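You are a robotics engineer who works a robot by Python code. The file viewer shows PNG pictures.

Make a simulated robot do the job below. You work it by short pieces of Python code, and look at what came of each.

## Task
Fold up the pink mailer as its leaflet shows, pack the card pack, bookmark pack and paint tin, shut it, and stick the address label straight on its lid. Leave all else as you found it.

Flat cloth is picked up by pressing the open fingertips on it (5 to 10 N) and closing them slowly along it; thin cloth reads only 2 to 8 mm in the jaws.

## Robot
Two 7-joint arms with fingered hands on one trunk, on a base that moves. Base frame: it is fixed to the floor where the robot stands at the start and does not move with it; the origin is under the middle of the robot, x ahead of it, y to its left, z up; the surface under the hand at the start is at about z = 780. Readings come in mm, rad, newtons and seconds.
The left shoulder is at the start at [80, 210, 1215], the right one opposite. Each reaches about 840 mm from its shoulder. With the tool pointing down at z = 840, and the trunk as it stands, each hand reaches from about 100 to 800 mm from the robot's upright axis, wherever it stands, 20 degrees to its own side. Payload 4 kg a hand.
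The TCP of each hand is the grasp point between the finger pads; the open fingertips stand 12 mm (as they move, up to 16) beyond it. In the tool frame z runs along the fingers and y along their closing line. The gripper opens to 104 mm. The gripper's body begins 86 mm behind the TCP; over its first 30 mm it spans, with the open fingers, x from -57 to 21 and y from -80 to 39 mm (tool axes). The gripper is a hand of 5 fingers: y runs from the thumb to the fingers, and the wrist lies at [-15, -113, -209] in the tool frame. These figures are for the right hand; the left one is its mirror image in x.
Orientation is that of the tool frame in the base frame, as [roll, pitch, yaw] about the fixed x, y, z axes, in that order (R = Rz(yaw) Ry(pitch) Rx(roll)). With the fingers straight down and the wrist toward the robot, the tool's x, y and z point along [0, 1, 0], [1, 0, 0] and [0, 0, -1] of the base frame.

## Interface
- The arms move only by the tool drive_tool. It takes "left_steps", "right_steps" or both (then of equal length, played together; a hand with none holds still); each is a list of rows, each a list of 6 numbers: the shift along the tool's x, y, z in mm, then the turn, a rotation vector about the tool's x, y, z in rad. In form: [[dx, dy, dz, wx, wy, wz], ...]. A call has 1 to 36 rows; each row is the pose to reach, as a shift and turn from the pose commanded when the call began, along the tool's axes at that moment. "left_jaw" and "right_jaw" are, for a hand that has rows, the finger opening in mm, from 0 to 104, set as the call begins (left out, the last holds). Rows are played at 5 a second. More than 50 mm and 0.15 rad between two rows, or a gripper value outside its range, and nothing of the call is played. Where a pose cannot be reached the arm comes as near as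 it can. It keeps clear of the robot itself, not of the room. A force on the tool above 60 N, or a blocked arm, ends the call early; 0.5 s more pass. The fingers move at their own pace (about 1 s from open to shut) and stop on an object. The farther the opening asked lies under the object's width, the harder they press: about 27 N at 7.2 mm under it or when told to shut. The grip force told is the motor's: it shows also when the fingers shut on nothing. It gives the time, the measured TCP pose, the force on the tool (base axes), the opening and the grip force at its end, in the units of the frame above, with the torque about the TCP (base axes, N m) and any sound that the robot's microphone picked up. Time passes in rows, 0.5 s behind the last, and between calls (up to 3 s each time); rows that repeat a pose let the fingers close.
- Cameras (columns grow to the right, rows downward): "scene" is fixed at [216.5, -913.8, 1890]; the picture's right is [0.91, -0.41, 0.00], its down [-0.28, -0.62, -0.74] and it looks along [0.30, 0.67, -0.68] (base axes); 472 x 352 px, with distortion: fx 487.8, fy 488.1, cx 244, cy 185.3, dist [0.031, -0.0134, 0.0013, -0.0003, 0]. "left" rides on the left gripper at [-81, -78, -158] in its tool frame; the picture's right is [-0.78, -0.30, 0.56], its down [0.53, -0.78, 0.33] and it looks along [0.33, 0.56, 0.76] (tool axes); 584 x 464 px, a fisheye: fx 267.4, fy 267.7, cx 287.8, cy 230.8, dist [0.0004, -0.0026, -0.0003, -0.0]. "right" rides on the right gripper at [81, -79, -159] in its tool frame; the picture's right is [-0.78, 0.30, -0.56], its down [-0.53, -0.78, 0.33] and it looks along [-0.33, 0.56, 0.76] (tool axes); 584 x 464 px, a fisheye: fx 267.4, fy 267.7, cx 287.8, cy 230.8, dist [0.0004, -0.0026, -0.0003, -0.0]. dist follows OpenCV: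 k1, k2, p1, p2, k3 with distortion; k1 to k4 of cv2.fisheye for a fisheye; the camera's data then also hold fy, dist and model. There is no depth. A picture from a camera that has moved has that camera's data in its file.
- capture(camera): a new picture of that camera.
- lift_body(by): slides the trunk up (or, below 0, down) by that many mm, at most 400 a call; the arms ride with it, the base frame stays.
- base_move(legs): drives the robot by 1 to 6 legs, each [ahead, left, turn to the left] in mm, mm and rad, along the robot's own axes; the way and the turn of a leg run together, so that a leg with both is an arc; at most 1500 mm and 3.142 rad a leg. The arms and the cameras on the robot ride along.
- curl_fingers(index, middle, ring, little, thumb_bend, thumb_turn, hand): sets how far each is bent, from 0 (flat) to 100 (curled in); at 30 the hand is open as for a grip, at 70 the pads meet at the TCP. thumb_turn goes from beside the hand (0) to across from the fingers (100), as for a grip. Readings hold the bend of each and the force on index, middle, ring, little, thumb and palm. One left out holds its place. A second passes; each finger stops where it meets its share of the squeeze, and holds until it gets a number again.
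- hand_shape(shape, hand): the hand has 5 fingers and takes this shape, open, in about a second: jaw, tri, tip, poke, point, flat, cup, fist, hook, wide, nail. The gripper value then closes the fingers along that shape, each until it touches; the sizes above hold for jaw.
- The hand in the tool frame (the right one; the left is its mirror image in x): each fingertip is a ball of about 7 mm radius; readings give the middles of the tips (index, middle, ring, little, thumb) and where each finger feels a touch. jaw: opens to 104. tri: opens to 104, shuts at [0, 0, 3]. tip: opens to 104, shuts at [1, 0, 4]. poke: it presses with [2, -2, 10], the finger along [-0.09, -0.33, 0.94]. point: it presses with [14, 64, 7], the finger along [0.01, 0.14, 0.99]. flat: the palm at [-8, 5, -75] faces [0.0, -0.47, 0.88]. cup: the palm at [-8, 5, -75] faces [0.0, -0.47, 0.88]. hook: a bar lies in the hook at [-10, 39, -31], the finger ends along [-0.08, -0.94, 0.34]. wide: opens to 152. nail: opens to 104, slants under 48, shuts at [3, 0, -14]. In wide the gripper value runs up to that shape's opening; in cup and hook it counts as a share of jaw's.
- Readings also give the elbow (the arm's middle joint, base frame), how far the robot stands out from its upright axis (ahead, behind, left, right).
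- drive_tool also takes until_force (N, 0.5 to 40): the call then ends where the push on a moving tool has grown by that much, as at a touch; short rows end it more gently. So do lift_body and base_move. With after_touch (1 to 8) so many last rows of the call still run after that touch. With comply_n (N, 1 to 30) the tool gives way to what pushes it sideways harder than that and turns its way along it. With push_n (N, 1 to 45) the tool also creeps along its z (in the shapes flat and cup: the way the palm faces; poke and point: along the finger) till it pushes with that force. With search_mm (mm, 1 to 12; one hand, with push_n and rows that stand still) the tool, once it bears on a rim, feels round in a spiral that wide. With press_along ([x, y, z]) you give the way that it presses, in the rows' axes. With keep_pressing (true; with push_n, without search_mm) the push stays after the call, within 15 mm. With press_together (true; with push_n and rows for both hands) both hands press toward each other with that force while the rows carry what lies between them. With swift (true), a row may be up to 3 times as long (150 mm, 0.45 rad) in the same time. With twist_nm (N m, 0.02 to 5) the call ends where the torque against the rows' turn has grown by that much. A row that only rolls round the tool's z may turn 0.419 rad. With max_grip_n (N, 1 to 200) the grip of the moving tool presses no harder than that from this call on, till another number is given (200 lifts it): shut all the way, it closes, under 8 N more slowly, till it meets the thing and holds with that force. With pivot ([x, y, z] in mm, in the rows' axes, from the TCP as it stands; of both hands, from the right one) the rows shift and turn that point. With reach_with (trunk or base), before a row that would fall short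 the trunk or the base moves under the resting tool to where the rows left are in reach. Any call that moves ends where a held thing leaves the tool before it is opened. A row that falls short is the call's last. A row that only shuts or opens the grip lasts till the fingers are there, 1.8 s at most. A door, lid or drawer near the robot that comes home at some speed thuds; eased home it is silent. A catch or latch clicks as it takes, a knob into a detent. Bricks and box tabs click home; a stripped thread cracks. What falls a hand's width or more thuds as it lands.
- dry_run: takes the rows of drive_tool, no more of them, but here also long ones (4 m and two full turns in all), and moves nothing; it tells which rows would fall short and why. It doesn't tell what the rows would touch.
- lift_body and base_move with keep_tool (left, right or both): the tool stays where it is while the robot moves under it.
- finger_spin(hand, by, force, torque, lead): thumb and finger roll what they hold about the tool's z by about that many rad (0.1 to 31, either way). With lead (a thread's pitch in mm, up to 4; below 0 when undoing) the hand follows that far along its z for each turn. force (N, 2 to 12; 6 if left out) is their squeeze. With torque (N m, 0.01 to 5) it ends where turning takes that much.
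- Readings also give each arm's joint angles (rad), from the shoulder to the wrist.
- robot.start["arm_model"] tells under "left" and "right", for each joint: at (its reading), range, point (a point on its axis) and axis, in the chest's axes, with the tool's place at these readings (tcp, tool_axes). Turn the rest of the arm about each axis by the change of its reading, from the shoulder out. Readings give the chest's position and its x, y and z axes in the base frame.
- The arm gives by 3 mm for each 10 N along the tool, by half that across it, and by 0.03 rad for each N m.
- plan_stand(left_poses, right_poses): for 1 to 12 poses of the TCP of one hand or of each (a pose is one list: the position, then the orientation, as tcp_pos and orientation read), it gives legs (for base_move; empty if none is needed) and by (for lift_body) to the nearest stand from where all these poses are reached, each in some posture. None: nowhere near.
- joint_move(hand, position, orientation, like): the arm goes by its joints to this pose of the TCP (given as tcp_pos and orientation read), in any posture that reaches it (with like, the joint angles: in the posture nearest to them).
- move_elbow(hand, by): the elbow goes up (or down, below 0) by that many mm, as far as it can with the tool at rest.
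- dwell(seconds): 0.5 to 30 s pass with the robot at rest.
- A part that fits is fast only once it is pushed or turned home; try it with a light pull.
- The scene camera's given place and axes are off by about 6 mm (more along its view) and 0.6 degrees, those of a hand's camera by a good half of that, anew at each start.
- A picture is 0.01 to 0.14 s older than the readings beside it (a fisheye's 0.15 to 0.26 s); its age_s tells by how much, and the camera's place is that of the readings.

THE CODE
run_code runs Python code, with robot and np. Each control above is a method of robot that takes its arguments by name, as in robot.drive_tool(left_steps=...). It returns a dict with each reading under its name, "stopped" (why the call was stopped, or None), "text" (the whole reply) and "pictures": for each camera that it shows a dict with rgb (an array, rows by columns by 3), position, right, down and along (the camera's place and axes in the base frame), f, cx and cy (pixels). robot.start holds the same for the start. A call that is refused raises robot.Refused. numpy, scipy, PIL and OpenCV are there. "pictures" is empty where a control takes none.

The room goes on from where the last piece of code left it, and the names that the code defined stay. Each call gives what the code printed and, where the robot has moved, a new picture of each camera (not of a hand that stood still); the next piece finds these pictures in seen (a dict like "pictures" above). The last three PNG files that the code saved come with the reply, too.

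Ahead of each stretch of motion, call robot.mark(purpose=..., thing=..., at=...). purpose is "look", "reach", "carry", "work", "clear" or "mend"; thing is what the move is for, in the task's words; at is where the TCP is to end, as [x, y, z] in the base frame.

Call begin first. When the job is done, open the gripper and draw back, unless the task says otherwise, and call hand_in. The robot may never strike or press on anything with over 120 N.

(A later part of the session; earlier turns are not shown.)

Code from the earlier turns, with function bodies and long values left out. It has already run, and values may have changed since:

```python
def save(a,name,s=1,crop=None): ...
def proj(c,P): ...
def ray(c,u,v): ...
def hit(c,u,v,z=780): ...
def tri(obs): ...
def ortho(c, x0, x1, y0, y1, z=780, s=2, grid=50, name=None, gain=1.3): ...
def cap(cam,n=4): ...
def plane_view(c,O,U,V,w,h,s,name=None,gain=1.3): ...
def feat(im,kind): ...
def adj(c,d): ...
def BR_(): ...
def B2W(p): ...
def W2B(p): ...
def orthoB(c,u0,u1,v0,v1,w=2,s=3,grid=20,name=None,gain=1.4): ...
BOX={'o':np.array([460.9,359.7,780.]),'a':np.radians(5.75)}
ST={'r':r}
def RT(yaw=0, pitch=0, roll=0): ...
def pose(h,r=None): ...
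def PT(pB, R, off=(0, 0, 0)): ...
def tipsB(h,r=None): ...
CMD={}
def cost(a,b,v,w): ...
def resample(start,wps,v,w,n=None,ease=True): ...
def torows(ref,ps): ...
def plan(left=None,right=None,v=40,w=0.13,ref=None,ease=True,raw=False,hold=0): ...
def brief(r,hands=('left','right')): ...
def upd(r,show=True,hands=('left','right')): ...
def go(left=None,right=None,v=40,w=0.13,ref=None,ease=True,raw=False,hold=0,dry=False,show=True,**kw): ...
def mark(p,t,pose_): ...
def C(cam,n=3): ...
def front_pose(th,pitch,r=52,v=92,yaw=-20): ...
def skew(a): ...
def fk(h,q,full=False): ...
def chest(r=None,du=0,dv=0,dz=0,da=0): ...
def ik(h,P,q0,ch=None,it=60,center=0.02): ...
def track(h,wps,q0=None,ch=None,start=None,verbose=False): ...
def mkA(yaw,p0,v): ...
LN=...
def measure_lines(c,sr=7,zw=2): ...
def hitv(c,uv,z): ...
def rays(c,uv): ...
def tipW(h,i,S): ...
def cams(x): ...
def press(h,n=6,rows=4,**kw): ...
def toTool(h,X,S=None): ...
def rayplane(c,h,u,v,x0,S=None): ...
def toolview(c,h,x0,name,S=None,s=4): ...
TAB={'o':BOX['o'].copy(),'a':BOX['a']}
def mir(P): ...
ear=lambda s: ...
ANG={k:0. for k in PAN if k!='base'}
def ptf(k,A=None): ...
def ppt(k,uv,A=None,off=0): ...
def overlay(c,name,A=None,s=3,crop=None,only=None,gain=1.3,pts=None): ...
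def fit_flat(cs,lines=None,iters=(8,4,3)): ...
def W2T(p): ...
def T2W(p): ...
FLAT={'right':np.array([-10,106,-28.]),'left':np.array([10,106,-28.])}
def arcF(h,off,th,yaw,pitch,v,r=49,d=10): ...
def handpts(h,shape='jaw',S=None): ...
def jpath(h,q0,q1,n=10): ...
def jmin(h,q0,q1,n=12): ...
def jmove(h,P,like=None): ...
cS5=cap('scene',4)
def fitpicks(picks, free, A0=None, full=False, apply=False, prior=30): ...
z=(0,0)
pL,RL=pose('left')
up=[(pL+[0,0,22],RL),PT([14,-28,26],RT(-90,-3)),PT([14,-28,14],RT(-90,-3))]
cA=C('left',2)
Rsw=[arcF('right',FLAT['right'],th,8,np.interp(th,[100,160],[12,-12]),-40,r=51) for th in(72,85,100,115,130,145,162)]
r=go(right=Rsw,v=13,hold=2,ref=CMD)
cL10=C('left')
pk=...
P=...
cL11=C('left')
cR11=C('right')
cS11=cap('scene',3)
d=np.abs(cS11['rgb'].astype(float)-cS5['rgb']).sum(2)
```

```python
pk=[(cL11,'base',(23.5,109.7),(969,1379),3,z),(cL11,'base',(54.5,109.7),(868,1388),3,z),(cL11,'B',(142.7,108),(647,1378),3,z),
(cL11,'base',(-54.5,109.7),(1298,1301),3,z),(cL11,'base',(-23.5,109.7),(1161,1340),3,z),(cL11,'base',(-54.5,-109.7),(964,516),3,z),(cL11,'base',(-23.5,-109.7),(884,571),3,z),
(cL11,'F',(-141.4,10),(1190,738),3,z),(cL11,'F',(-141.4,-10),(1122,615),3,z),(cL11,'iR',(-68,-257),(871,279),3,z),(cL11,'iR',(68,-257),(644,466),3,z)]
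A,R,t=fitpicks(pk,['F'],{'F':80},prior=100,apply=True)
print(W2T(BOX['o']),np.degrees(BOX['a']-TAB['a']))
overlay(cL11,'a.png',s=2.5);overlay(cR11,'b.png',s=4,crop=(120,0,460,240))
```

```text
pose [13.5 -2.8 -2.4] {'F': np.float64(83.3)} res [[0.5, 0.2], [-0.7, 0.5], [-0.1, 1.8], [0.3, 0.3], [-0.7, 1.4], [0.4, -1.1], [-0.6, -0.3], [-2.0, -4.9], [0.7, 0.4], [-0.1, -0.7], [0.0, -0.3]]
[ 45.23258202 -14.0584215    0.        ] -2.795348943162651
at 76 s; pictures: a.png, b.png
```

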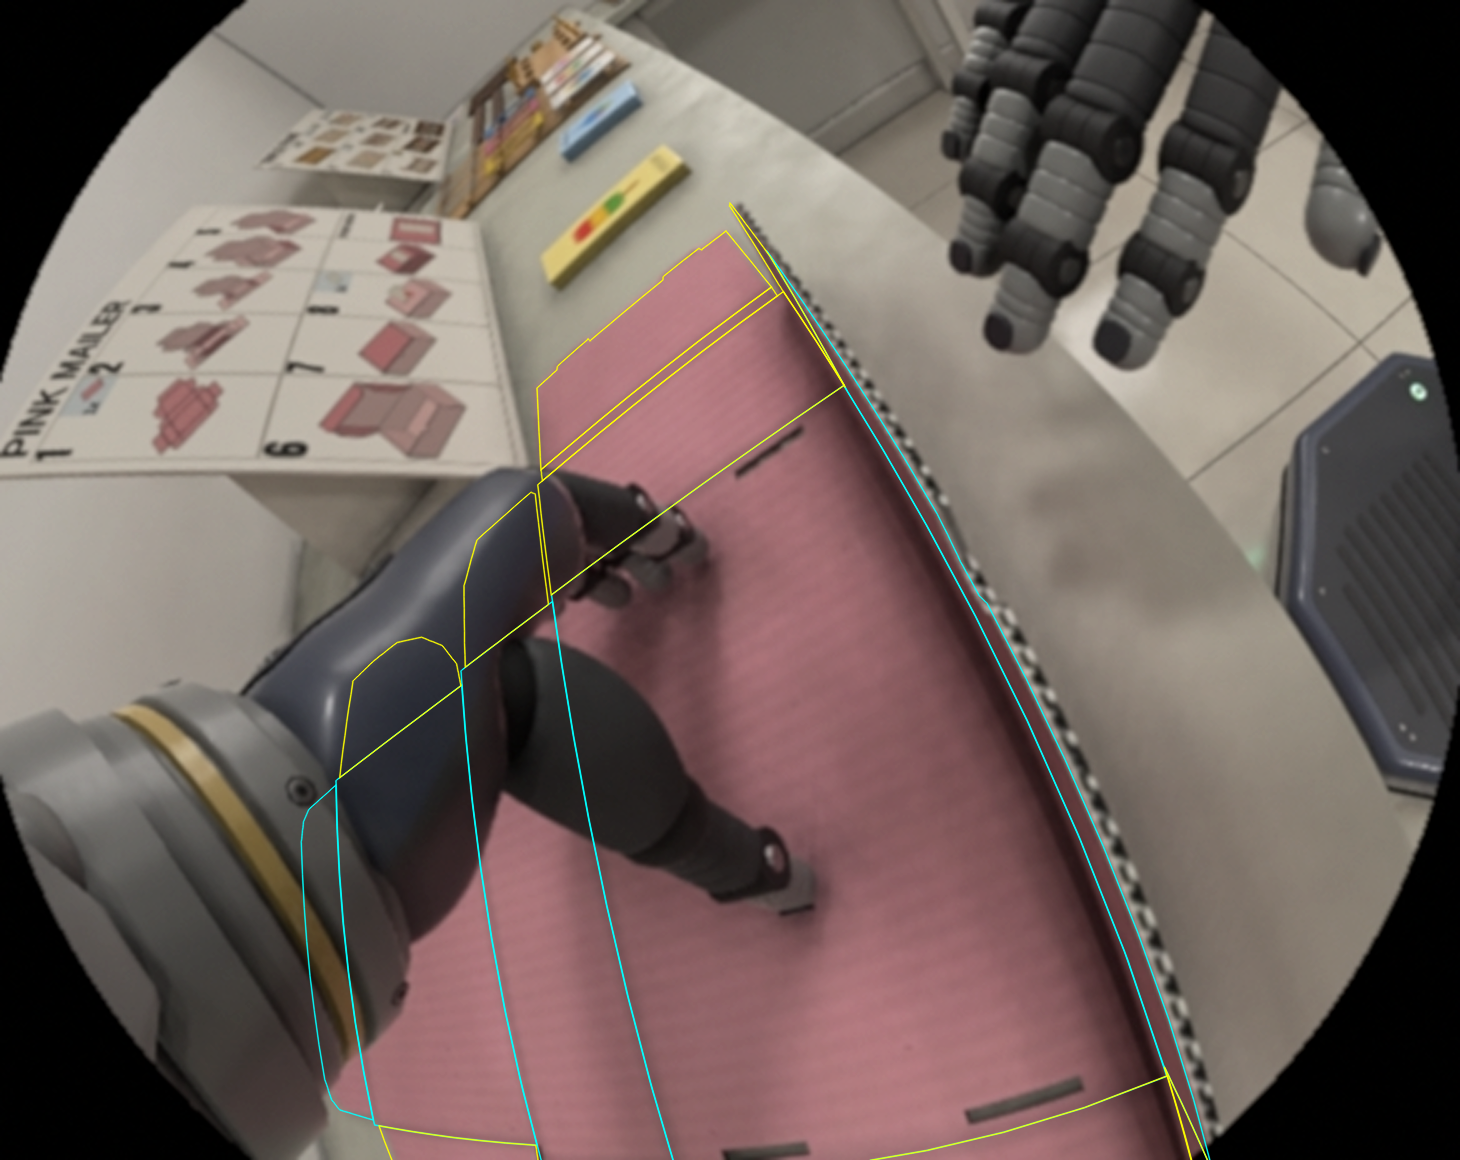

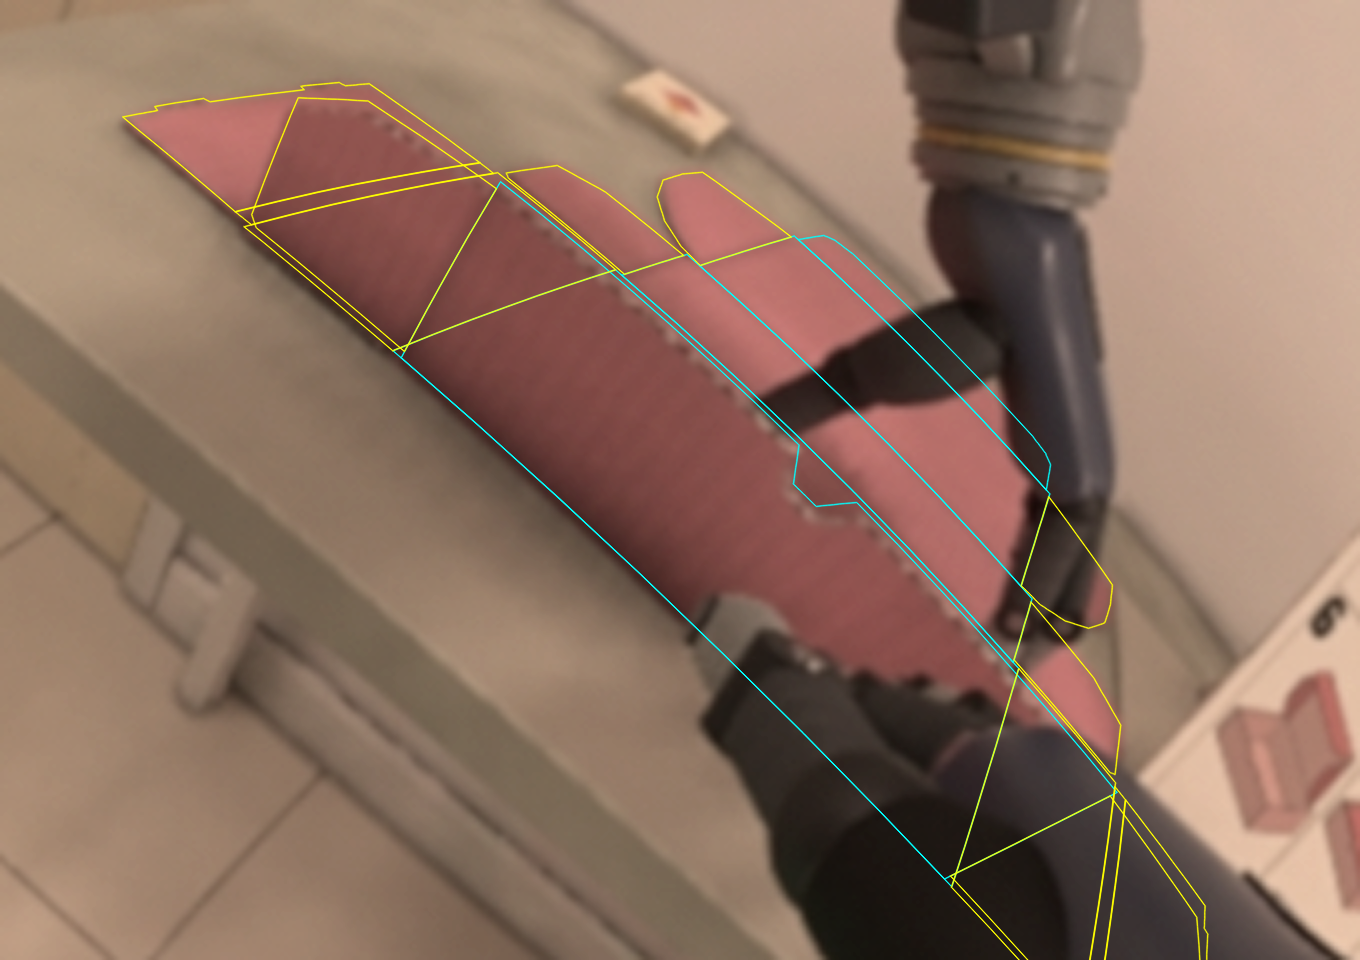

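```python
ANG['F']=82;ZT=2.2
print('chest B',W2B(chest()[0]),'T',W2T(chest()[0]))
IDX={'right':np.array([10.9,93.1,-21.8]),'left':np.array([-10.9,93.1,-21.8])}
Rapp=[PT([-135,-45,100],RT(4,8)),PT([-88,-42,98],RT(0,8)),PT([-81,-42,42],RT(0,8))]
print('pinch',track('right',Rapp)[:2]);qR=track('right',Rapp)[2]
cur=dict(BOX)
FIN={'o':T2W([-52,250,0]),'a':TAB['a']-np.radians(5)}
fw=65
BOX.update({'o':T2W([-52-fw,-14,0]),'a':FIN['a']});Ppull=PT([-81,-42,42],RT(0,8));BOX.update(cur)
e,m,qR2=track('right',[Ppull],q0=qR);print('pull',e,m,np.round(qR2,2))
chF=(chest()[0]+T2W([fw,264,0])-T2W([0,0,0]),chest()[1])
BOX.update(FIN);print('chest in final box frame',W2B(chF[0]))
for yaw in(0,15,30):
    Ph=PT([-20,50,10],RT(yaw,5),[-11,59,4]);e,m,q=track('right',[Ph],q0=qR2,ch=chF);print('hold',yaw,e,m,np.round(q,2),np.round(ik('right',Ph,q,chF)[4][3]))
def arcB(th,yaw,pitch,v,r=88,d=11):
    t=np.radians(th);c=np.array([74.4,1])+r*np.array([np.cos(t),np.sin(t)])+d*np.array([np.sin(t),-np.cos(t)])
    return PT([c[0],v,c[1]],RT(yaw,pitch),IDX['left'])
for y0,p0 in((-90,39),(-75,35),(-60,30)):
    W=[arcB(th,np.interp(th,[0,50],[y0,-90]),np.interp(th,[0,70,140],[p0,35,5]),np.interp(th,[5,25],[122,97])) for th in range(-8,141,12)]
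    q,ep,er,mg,pts=ik('left',W[0],[0.3,0.8,-0.7,1.0,1,-1.2,-0.8],chF);print(y0,p0,np.round(q,2),round(ep,1),round(mg,2),np.round(pts[3]),np.round(pts[5]),track('left',W[1:],q0=q,ch=chF)[:2])
BOX.update(cur)
```

```text
chest B [-591.48028484   31.78020282  335.5       ] T [-543.99402126   46.52968487  335.5       ]
pinch (np.float64(0.0), np.float64(0.26))
pull 0.0 0.22 [ 0.54 -0.4  -1.09  2.34 -0.69 -1.37  0.33]
chest in final box frame [-430.64468974   23.08437008  335.5       ]
hold 0 0.0 0.33 [ 0.94 -0.5  -1.64  2.01 -0.92 -1.35  0.52] [-461.  -68.   87.]
hold 15 0.0 0.29 [ 0.73 -0.28 -1.42  2.13 -0.55 -1.37  0.32] [-438. -119.   60.]
hold 30 0.0 0.25 [ 0.54 -0.21 -1.06  2.19 -0.19 -1.35 -0.03] [-406. -166.   44.]
-90 39 [ 0.06  1.34 -0.36  0.03  1.59 -1.66 -2.53] 215.9 0.0 [-89. 288. 249.] [207. 323. 208.] (np.float64(373.8), np.float64(0.0))
-75 35 [ 0.22  1.03 -0.22  0.03  1.51 -1.44 -2.15] 28.4 0.0 [-138.  317.  165.] [123. 393.  37.] (np.float64(50.8), np.float64(0.0))
-60 30 [ 0.46  0.58 -0.5   0.84  1.49 -1.18 -1.62] 0.0 0.81 [-248.  324.   76.] [ 46. 371.  37.] (np.float64(0.0), np.float64(0.13))
at 76 s; pictures: none, as the robot has not moved
```

```python
disp=T2W([fw,264,0])-T2W([0,0,0])
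BOX.update(FIN);Lpre=PT([120,200,150],RT(-60,28),IDX['left']);BOX.update(cur);Lpre=(Lpre[0]-disp,Lpre[1])
pL,RL=pose('left');Lw=[(pL+[0,0,60],RL),PT([-10,90,120],RT(-75,12)),Lpre]
print(np.round(W2B(Lpre[0])))
mark('reach','pink mailer front wall',Rapp[-1])
upd(robot.hand_shape(shape='jaw',hand='right'),show=False)
go(left=Lw,right=Rapp[:2],dry=True)
go(left=Lw,right=[PT([-190,-48,75],RT(6,6))]+Rapp[:2],right_jaw=56)
go(right=Rapp[2:],v=25)
c=C('right');overlay(c,'a.png',s=2.5)
```

```text
[-58. 256.  87.]
11 rows: every row is in reach
left fingertips at the last pose, as now bent (base frame): [[454.0, 550.0, 890.0], [470.0, 558.0, 889.0], [484.0, 567.0, 894.0], [491.0, 583.0, 910.0], [405.0, 646.0, 843.0]]
right fingertips at the last pose, as now bent (base frame): [[478.0, 309.0, 884.0], [480.0, 292.0, 883.0], [480.0, 275.0, 887.0], [473.0, 260.0, 904.0], [361.0, 299.0, 868.0]]
t 82.0 stopped: None {}
  left tcpB [-59.0, 256.3, 91.4] F(B) [0.8, 0.4, -0.6] ff [0.0, 0.0, 0.0, 0.0, 0.0, 0.0] gap 96.0 grip 0.1
     tips [[-40.0, 203.9, 111.9], [-24.5, 211.9, 112.1], [-9.3, 220.5, 115.2], [-0.6, 236.3, 132.8], [-82.9, 303.7, 65.2]] elbowB [-421.0, 457.0, 144.0] q [1.0, 0.92, -1.06, 1.38, 1.72, -1.27, -1.08]
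  right tcpB [-89.5, -42.4, 97.9] F(B) [0.3, -0.0, -0.1] ff [0.1, 0.0, 0.0, 0.0, 0.1, 0.0] gap 55.6 grip 0.1
     tips [[-54.5, -36.5, 99.4], [-53.3, -53.4, 99.0], [-53.9, -69.9, 103.0], [-54.4, -84.9, 114.4], [-123.7, -42.1, 91.2]] elbowB [-352.0, -245.0, 87.0] q [0.39, 0.62, -0.92, 1.98, 0.04, -1.71, 0.68]
   ["left joints allow a turn about the tool's z of: [2.094, -3.665]", "right joints allow a turn about the tool's z of: [0.524, -4.014]"]
t 83.6 stopped: None {}
  right tcpB [-79.6, -42.4, 41.6] F(B) [0.5, -0.1, 0.2] ff [0.0, 0.0, 0.0, 0.1, 0.0, 0.1] gap 55.6 grip 0.1
     tips [[-44.6, -36.5, 42.9], [-43.4, -53.4, 42.6], [-43.9, -69.9, 46.7], [-44.4, -84.8, 58.1], [-113.8, -42.1, 35.0]] elbowB [-390.0, -242.0, 62.0] q [0.47, 0.48, -1.01, 1.9, -0.05, -1.51, 0.66]
   ["right joints allow a turn about the tool's z of: [0.873, -3.84]"]
at 85 s; pictures: scene, right, left, a.png
```

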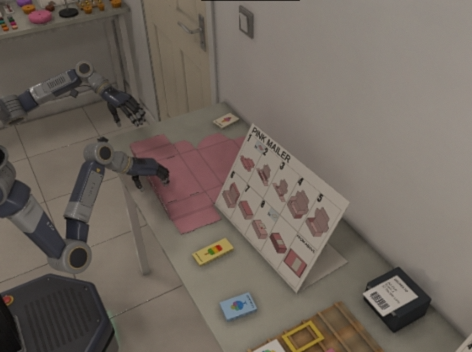

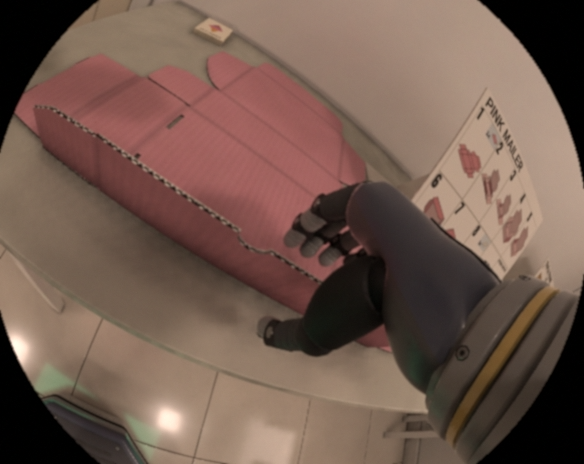

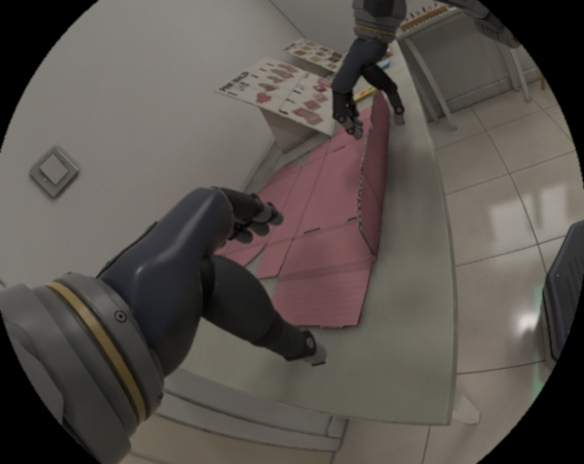

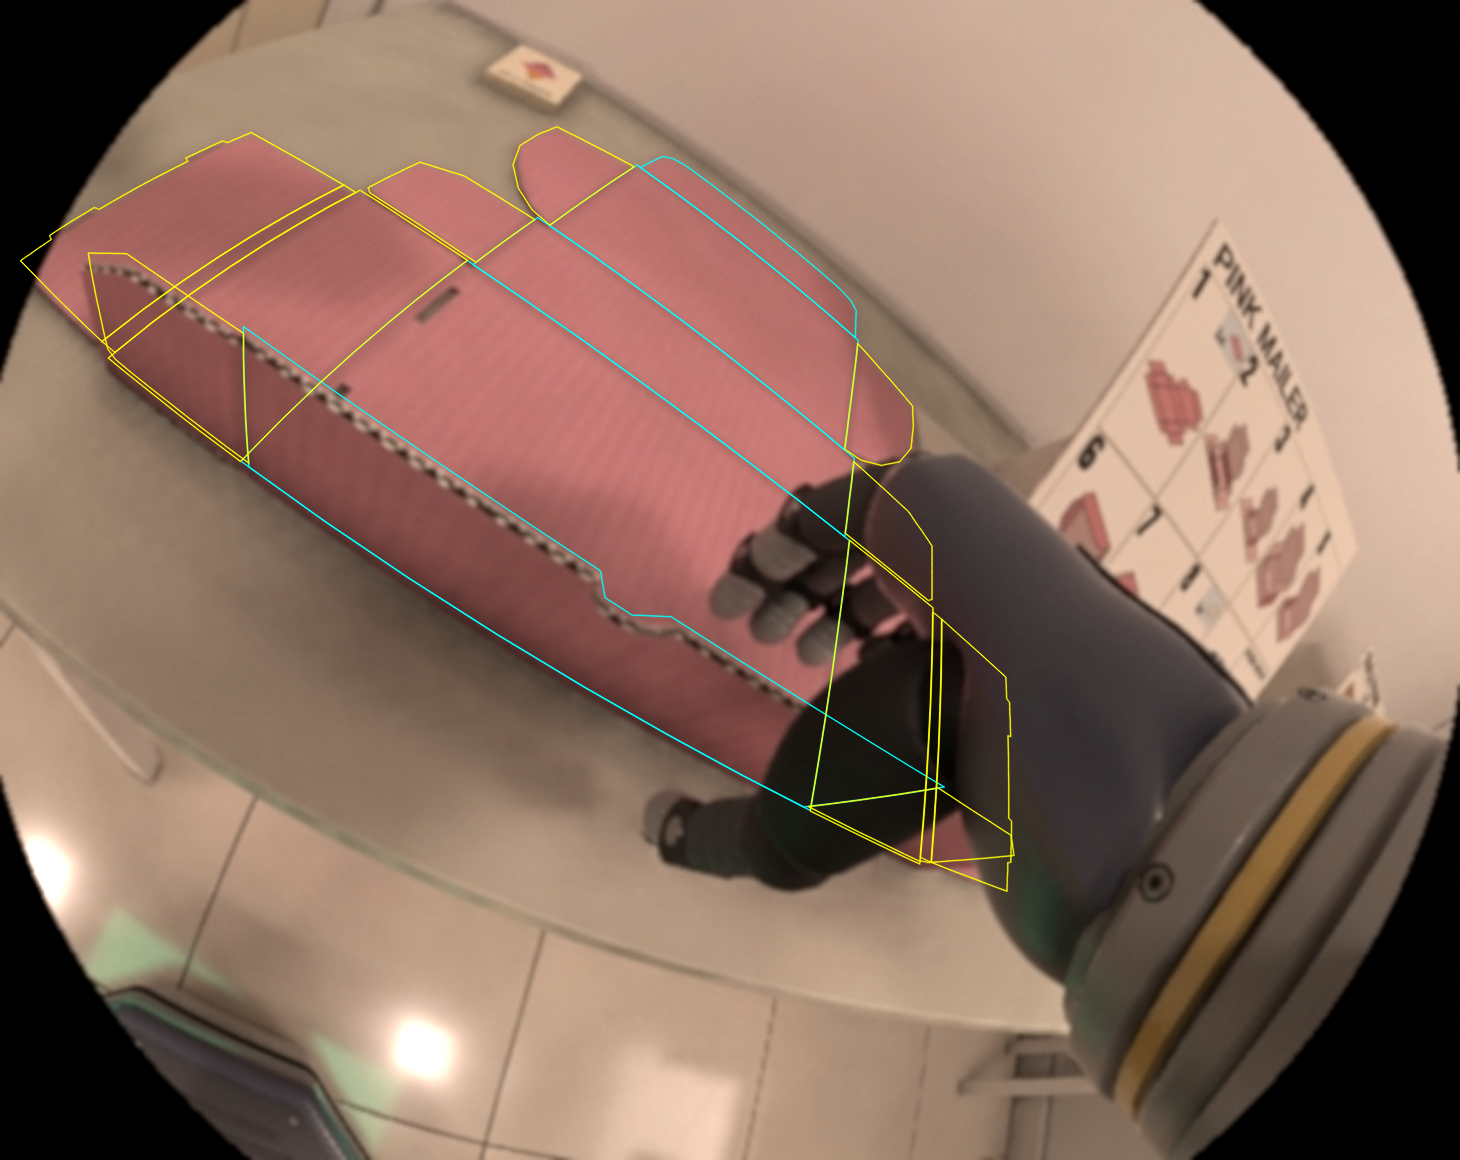

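```python
def jaw(h,g,rows=2,d=(0,0,0),**kw):
    return upd(robot.drive_tool(**{h+'_steps':[list(d)+[0,0,0]]*rows,h+'_jaw':g},**kw),hands=(h,))
jaw('right',0,rows=2,d=(0,-2,0),max_grip_n=14)
p0,Rr0=pose('right');hold0=W2B(p0)
BOX.update({'o':T2W([-52-fw,-14,0]),'a':FIN['a']});Ppull=PT(hold0+[0,0,1],RT(0,8));
mark('carry','pink mailer (slide to the table corner)',(Ppull[0]+disp,))
r=go(right=[Ppull],v=28)
c=C('right');overlay(c,'a.png',s=2.5)
```

```text
t 87.9 stopped: None {}
  right tcpB [-83.2, -40.7, 41.6] F(B) [0.3, -0.3, 0.8] ff [0.0, 0.1, 0.0, 0.0, 0.0, 0.1] gap 38.5 grip 0.2
     tips [[-58.0, -34.2, 40.4], [-57.1, -51.1, 41.2], [-57.7, -68.8, 45.1], [-59.9, -84.2, 56.5], [-110.5, -39.8, 34.5]] elbowB [-390.0, -242.0, 64.0] q [0.47, 0.47, -1.02, 1.91, -0.06, -1.51, 0.66]
   ["right joints allow a turn about the tool's z of: [0.873, -4.014]"]
t 90.0 stopped: None {}
  right tcpB [-82.7, -41.4, 41.9] F(B) [-0.7, -0.3, 0.5] ff [10.2, 1.3, 0.0, 1.1, 12.1, 0.0] gap 0.3 grip 13.3
     tips [[-75.8, -34.6, 37.8], [-75.5, -52.4, 40.1], [-72.9, -69.3, 44.2], [-79.8, -83.0, 54.6], [-89.5, -40.8, 38.2]] elbowB [-459.0, -144.0, 60.0] q [0.48, -0.41, -1.06, 2.36, -0.7, -1.38, 0.35]
   ['right_touch: [[7.2, 1.7, 6.0], [-10.4, 1.1, 3.1], -, [-42.0, -1.7, -11.5], [1.2, -2.7, 2.3]]', "right joints allow a turn about the tool's z of: [0.524, -5.061]"]
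at 91 s; pictures: scene, right, a.png
```

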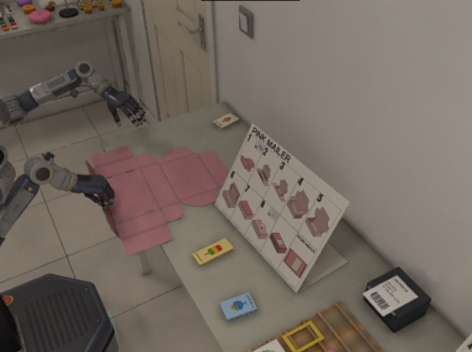

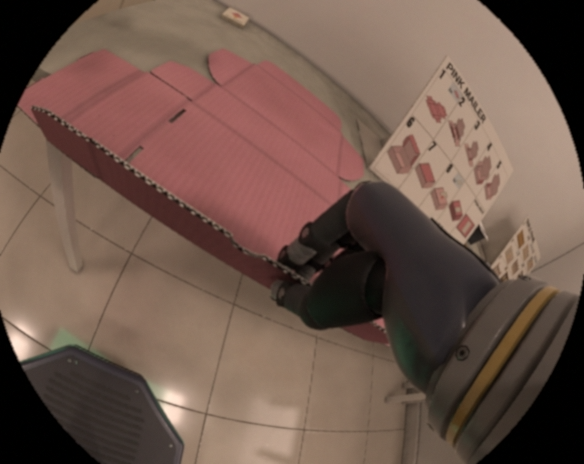

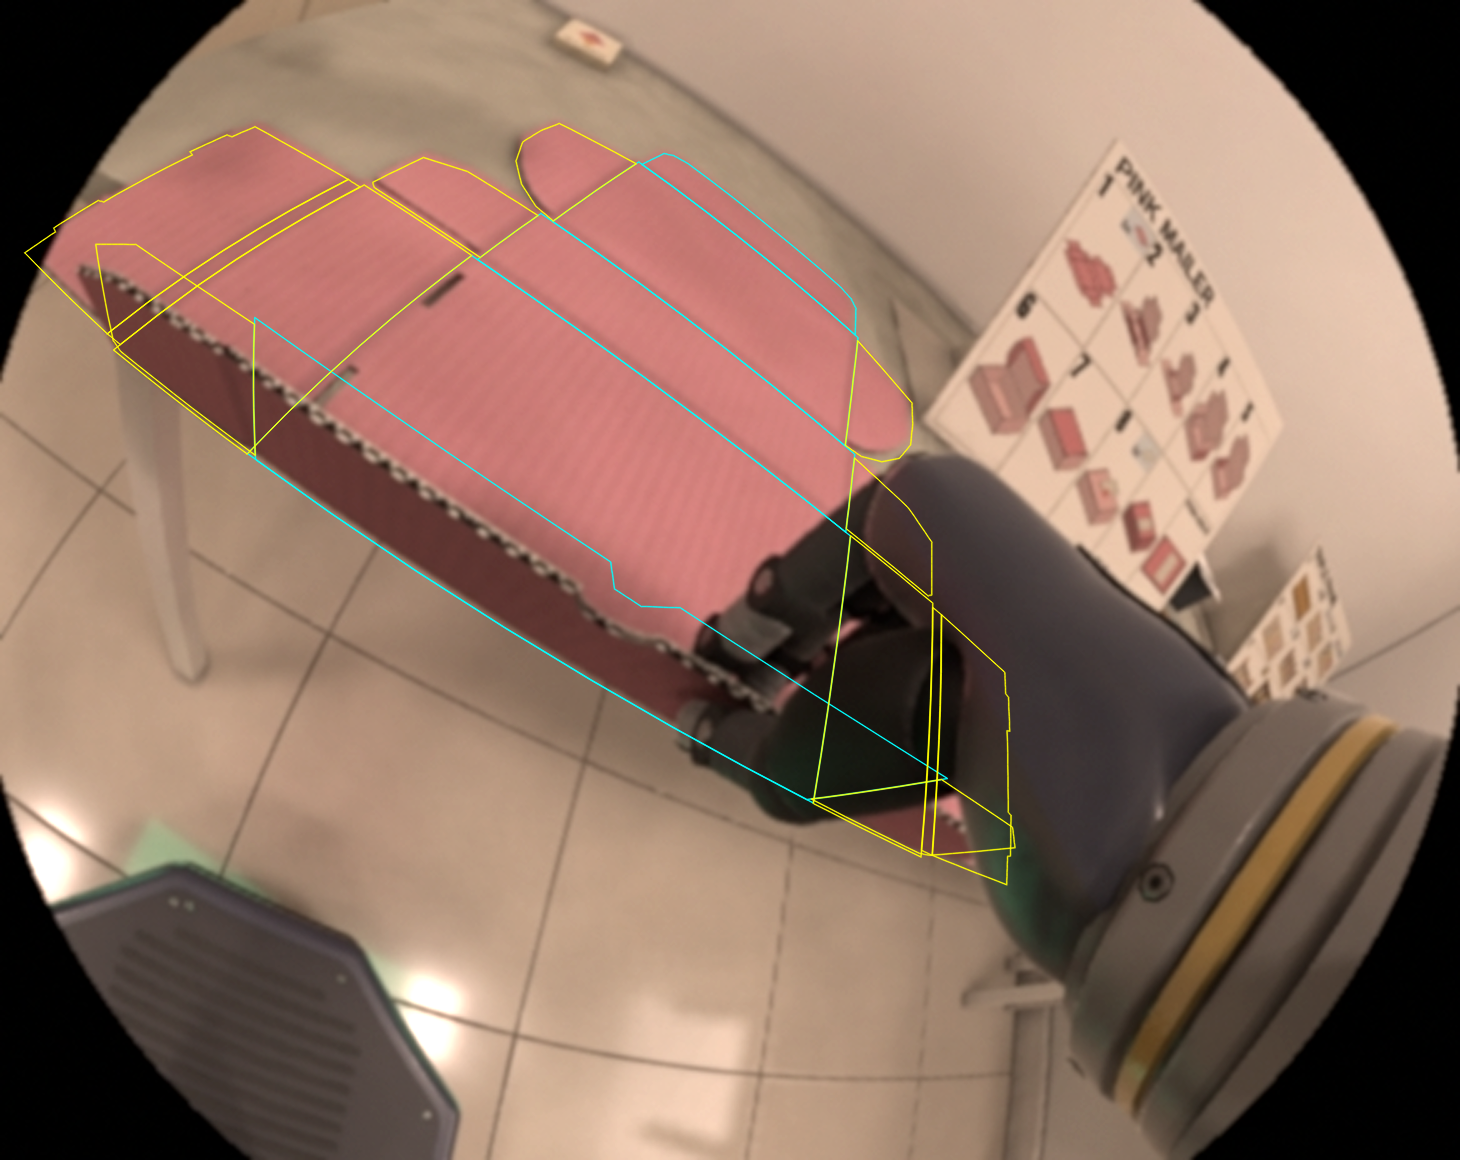

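```python
p0,Rr0=pose('right')
r=upd(robot.base_move(legs=[[65,266,0]]))
p1,Rr1=pose('right');BOX['o'][:2]+=(p1-p0)[:2];print(W2T(BOX['o']),r['robot x, y, heading'])
cR12=C('right');cL12=C('left');overlay(cR12,'a.png',{'F':74},s=2.5);overlay(cL12,'b.png',{'F':74},s=2.5,pts=[W2B(T2W([u,331,0])) for u in range(-102,400,50)])
```

```text
t 95.7 stopped: None {}
  left tcpB [133.6, 535.5, 89.8] F(B) [-0.8, -0.1, -0.1] ff [0.0, 0.0, 0.0, 0.0, 0.0, 0.0] gap 96.0 grip 0.0
     tips [[154.7, 483.9, 110.4], [169.9, 492.5, 110.7], [184.7, 501.8, 113.7], [192.8, 517.9, 131.3], [108.0, 581.8, 63.5]] elbowB [-233.0, 719.0, 145.0] q [1.0, 0.92, -1.06, 1.37, 1.72, -1.27, -1.08]
  right tcpB [-40.9, 225.3, 43.6] F(B) [-0.7, -1.4, 3.2] ff [11.6, 1.0, 0.0, 1.2, 13.2, 0.1] gap 0.3 grip 14.8
     tips [[-35.2, 231.9, 38.6], [-34.3, 214.6, 42.2], [-31.1, 197.4, 45.9], [-40.7, 184.1, 55.9], [-48.8, 227.2, 39.6]] elbowB [-413.0, 122.0, 64.0] q [0.49, -0.4, -1.06, 2.37, -0.7, -1.39, 0.35]
   ['right_touch: [[7.2, 0.7, 4.3], [-10.6, -0.4, 4.6], -, [-42.2, -2.3, -12.7], [0.8, -3.5, 1.6]]']
[-52.04509969 248.07205293   0.        ] [-52.4, 613.4, 0.099]
at 98 s; pictures: scene, right, left, a.png, b.png
```

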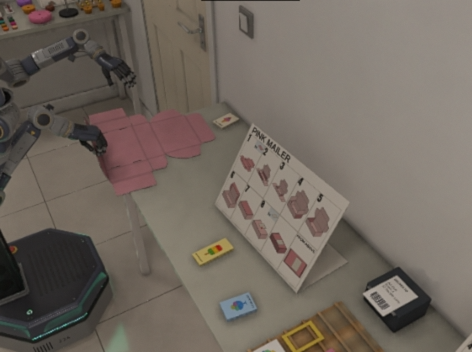

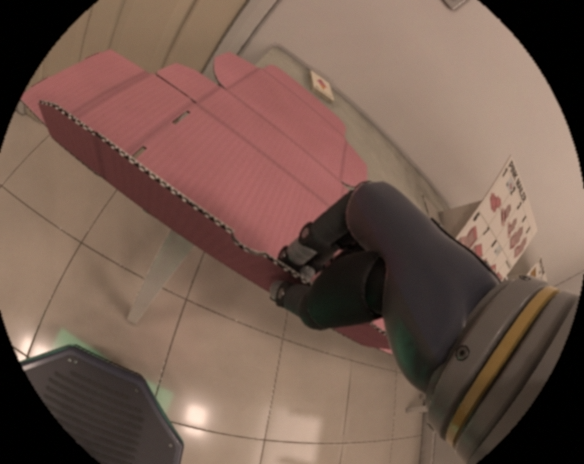

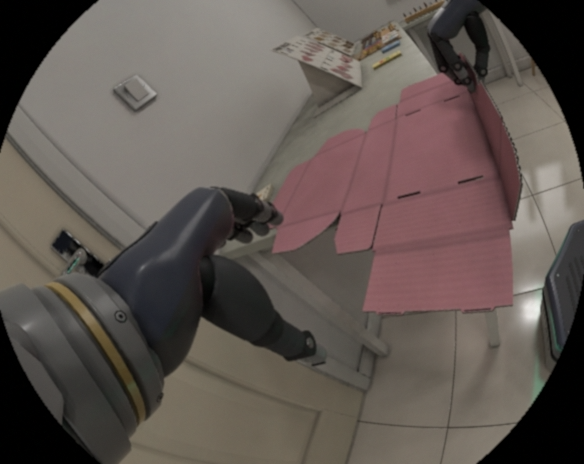

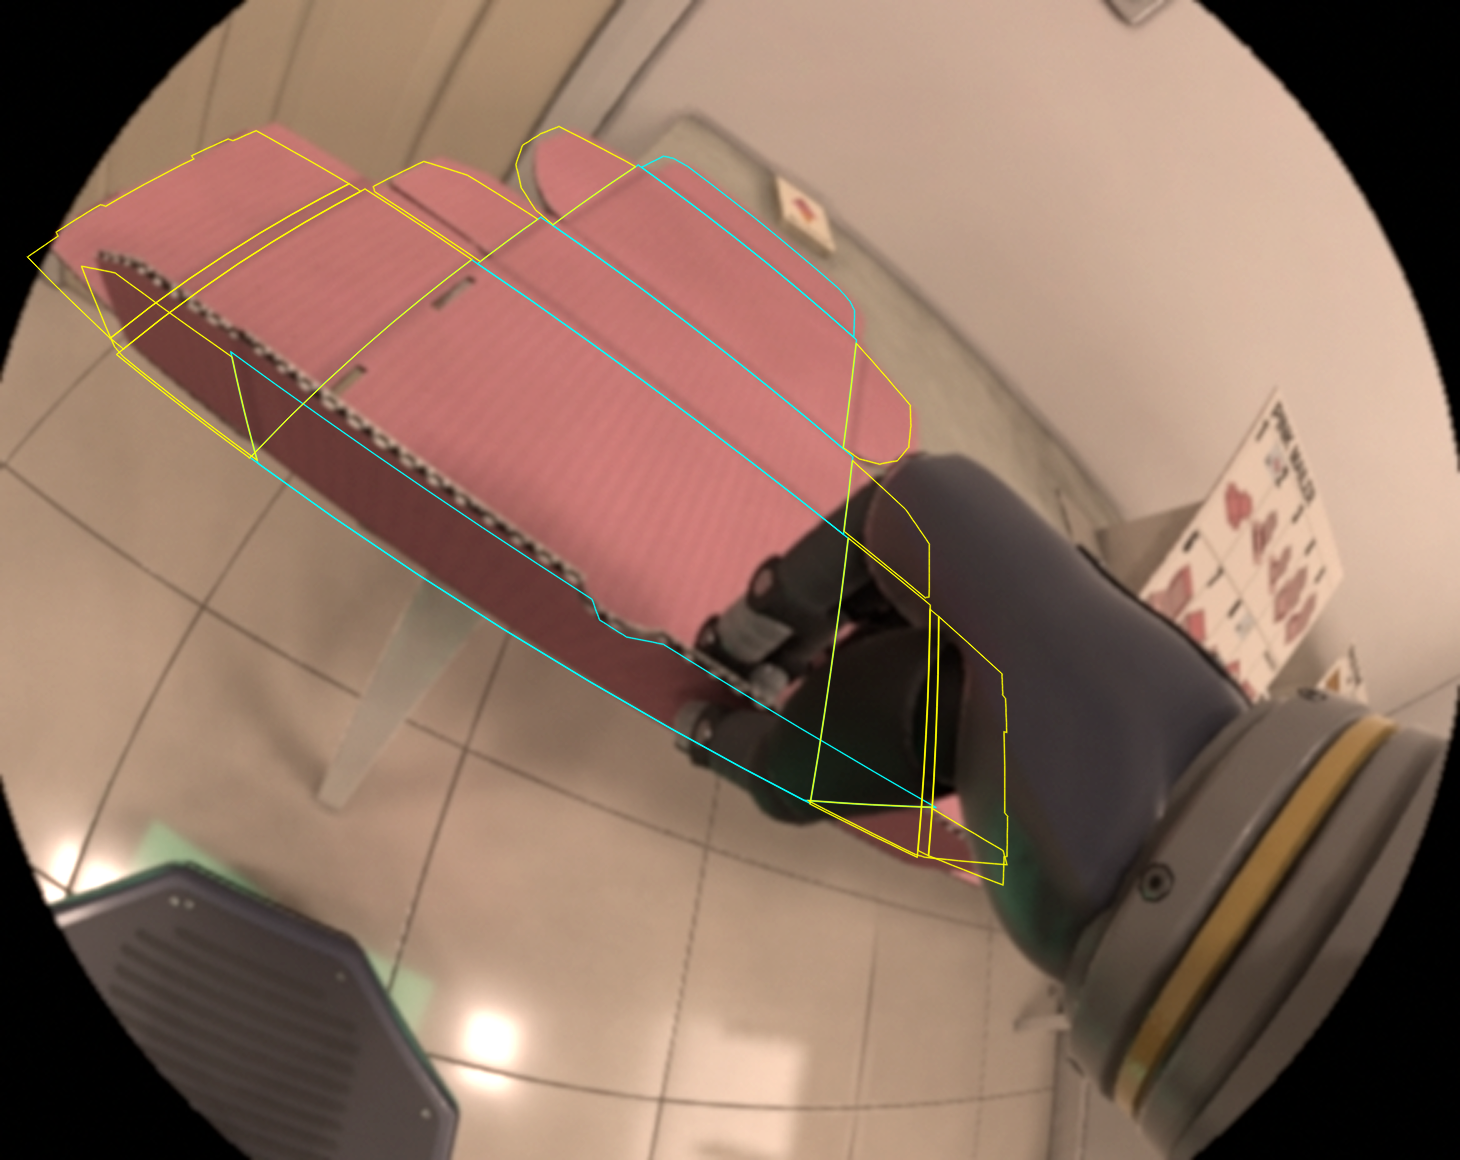

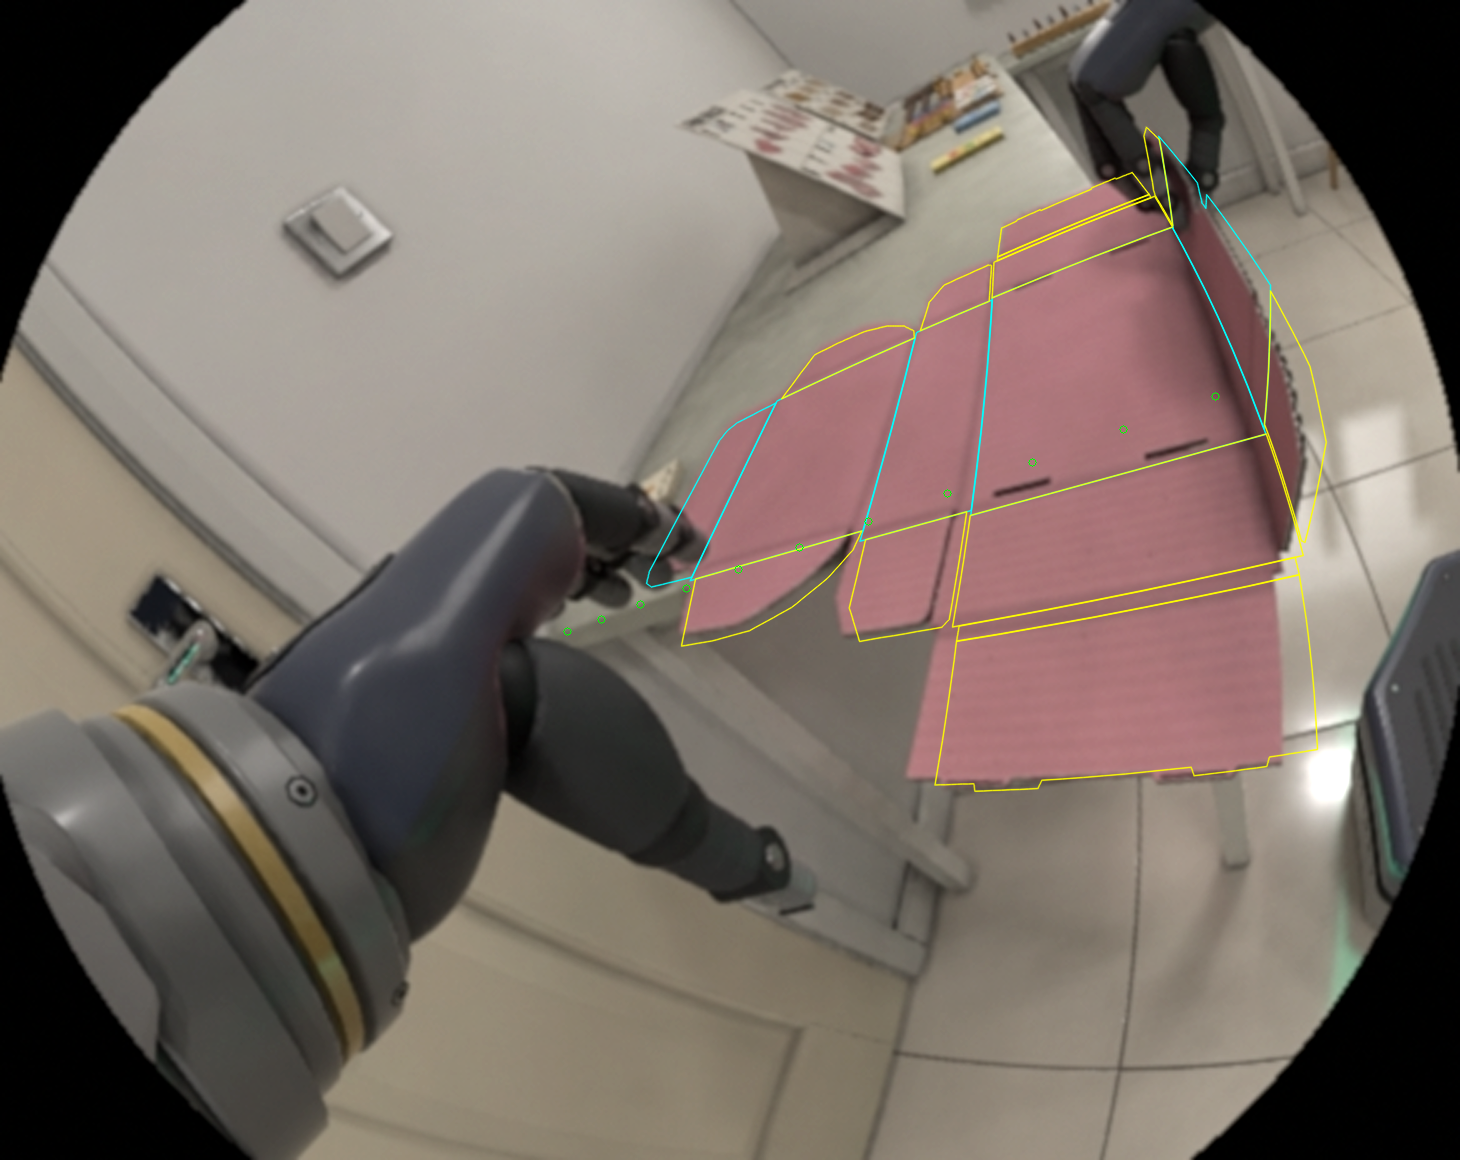

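```python
flatlines=[i for i,l in enumerate(LN) if min(l[1][0],l[2][0])>-72]
BOX['o']=B2W([3,-2.5,0]);BOX['a']-=np.radians(2)
fit_flat([cR12,cL12],lines=flatlines,iters=(6,4,3));print(W2T(BOX['o']),np.degrees(BOX['a']-TAB['a']))
overlay(cL12,'b.png',{'F':76},s=4,crop=(200,30,560,340),pts=[W2B(T2W([u,331,0])) for u in range(-102,400,50)])
print('left edge',[np.round(W2B(T2W([u,331,0]))) for u in(-102,0,100,130,200,300)]);print('front edge',[np.round(W2B(T2W([-102,v,0]))) for v in(0,50,130,250)])
brief(ST['r']);print(W2B(chest()[0]))
```

```text
box [386.6 598.6 780.5] -1.25 n [29, 38] med 0.69
[-47.18243658 247.66296205   0.        ] -7.057509658165079
left edge [array([-65.,  76.,   0.]), array([37., 89.,  0.]), array([136., 101.,   0.]), array([166., 104.,   0.]), array([235., 113.,   0.]), array([334., 125.,   0.])]
front edge [array([ -24., -253.,    0.]), array([ -30., -203.,    0.]), array([ -40., -124.,    0.]), array([-55.,  -4.,   0.])]
t 95.7 stopped: None {}
  left tcpB [77.2, 271.7, 89.8] F(B) [-0.8, -0.1, -0.1] ff [0.0, 0.0, 0.0, 0.0, 0.0, 0.0] gap 96.0 grip 0.0
     tips [[100.1, 220.9, 110.4], [115.0, 230.0, 110.7], [129.4, 239.8, 113.7], [136.9, 256.3, 131.3], [49.9, 317.1, 63.5]] elbowB [-295.0, 441.0, 145.0] q [1.0, 0.92, -1.06, 1.37, 1.72, -1.27, -1.08]
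  right tcpB [-86.1, -44.6, 43.6] F(B) [-0.7, -1.4, 3.2] ff [11.6, 1.0, 0.0, 1.2, 13.2, 0.1] gap 0.3 grip 14.8
     tips [[-80.6, -37.8, 38.6], [-79.1, -55.1, 42.2], [-75.3, -72.1, 45.9], [-84.4, -85.8, 55.9], [-94.0, -42.9, 39.6]] elbowB [-454.0, -161.0, 64.0] q [0.49, -0.4, -1.06, 2.37, -0.7, -1.39, 0.35]
   ['right_touch: [[7.2, 0.7, 4.3], [-10.6, -0.4, 4.6], -, [-42.2, -2.3, -12.7], [0.8, -3.5, 1.6]]']
[-433.41180913    9.27519975  334.4       ]
at 98 s; pictures: b.png
```

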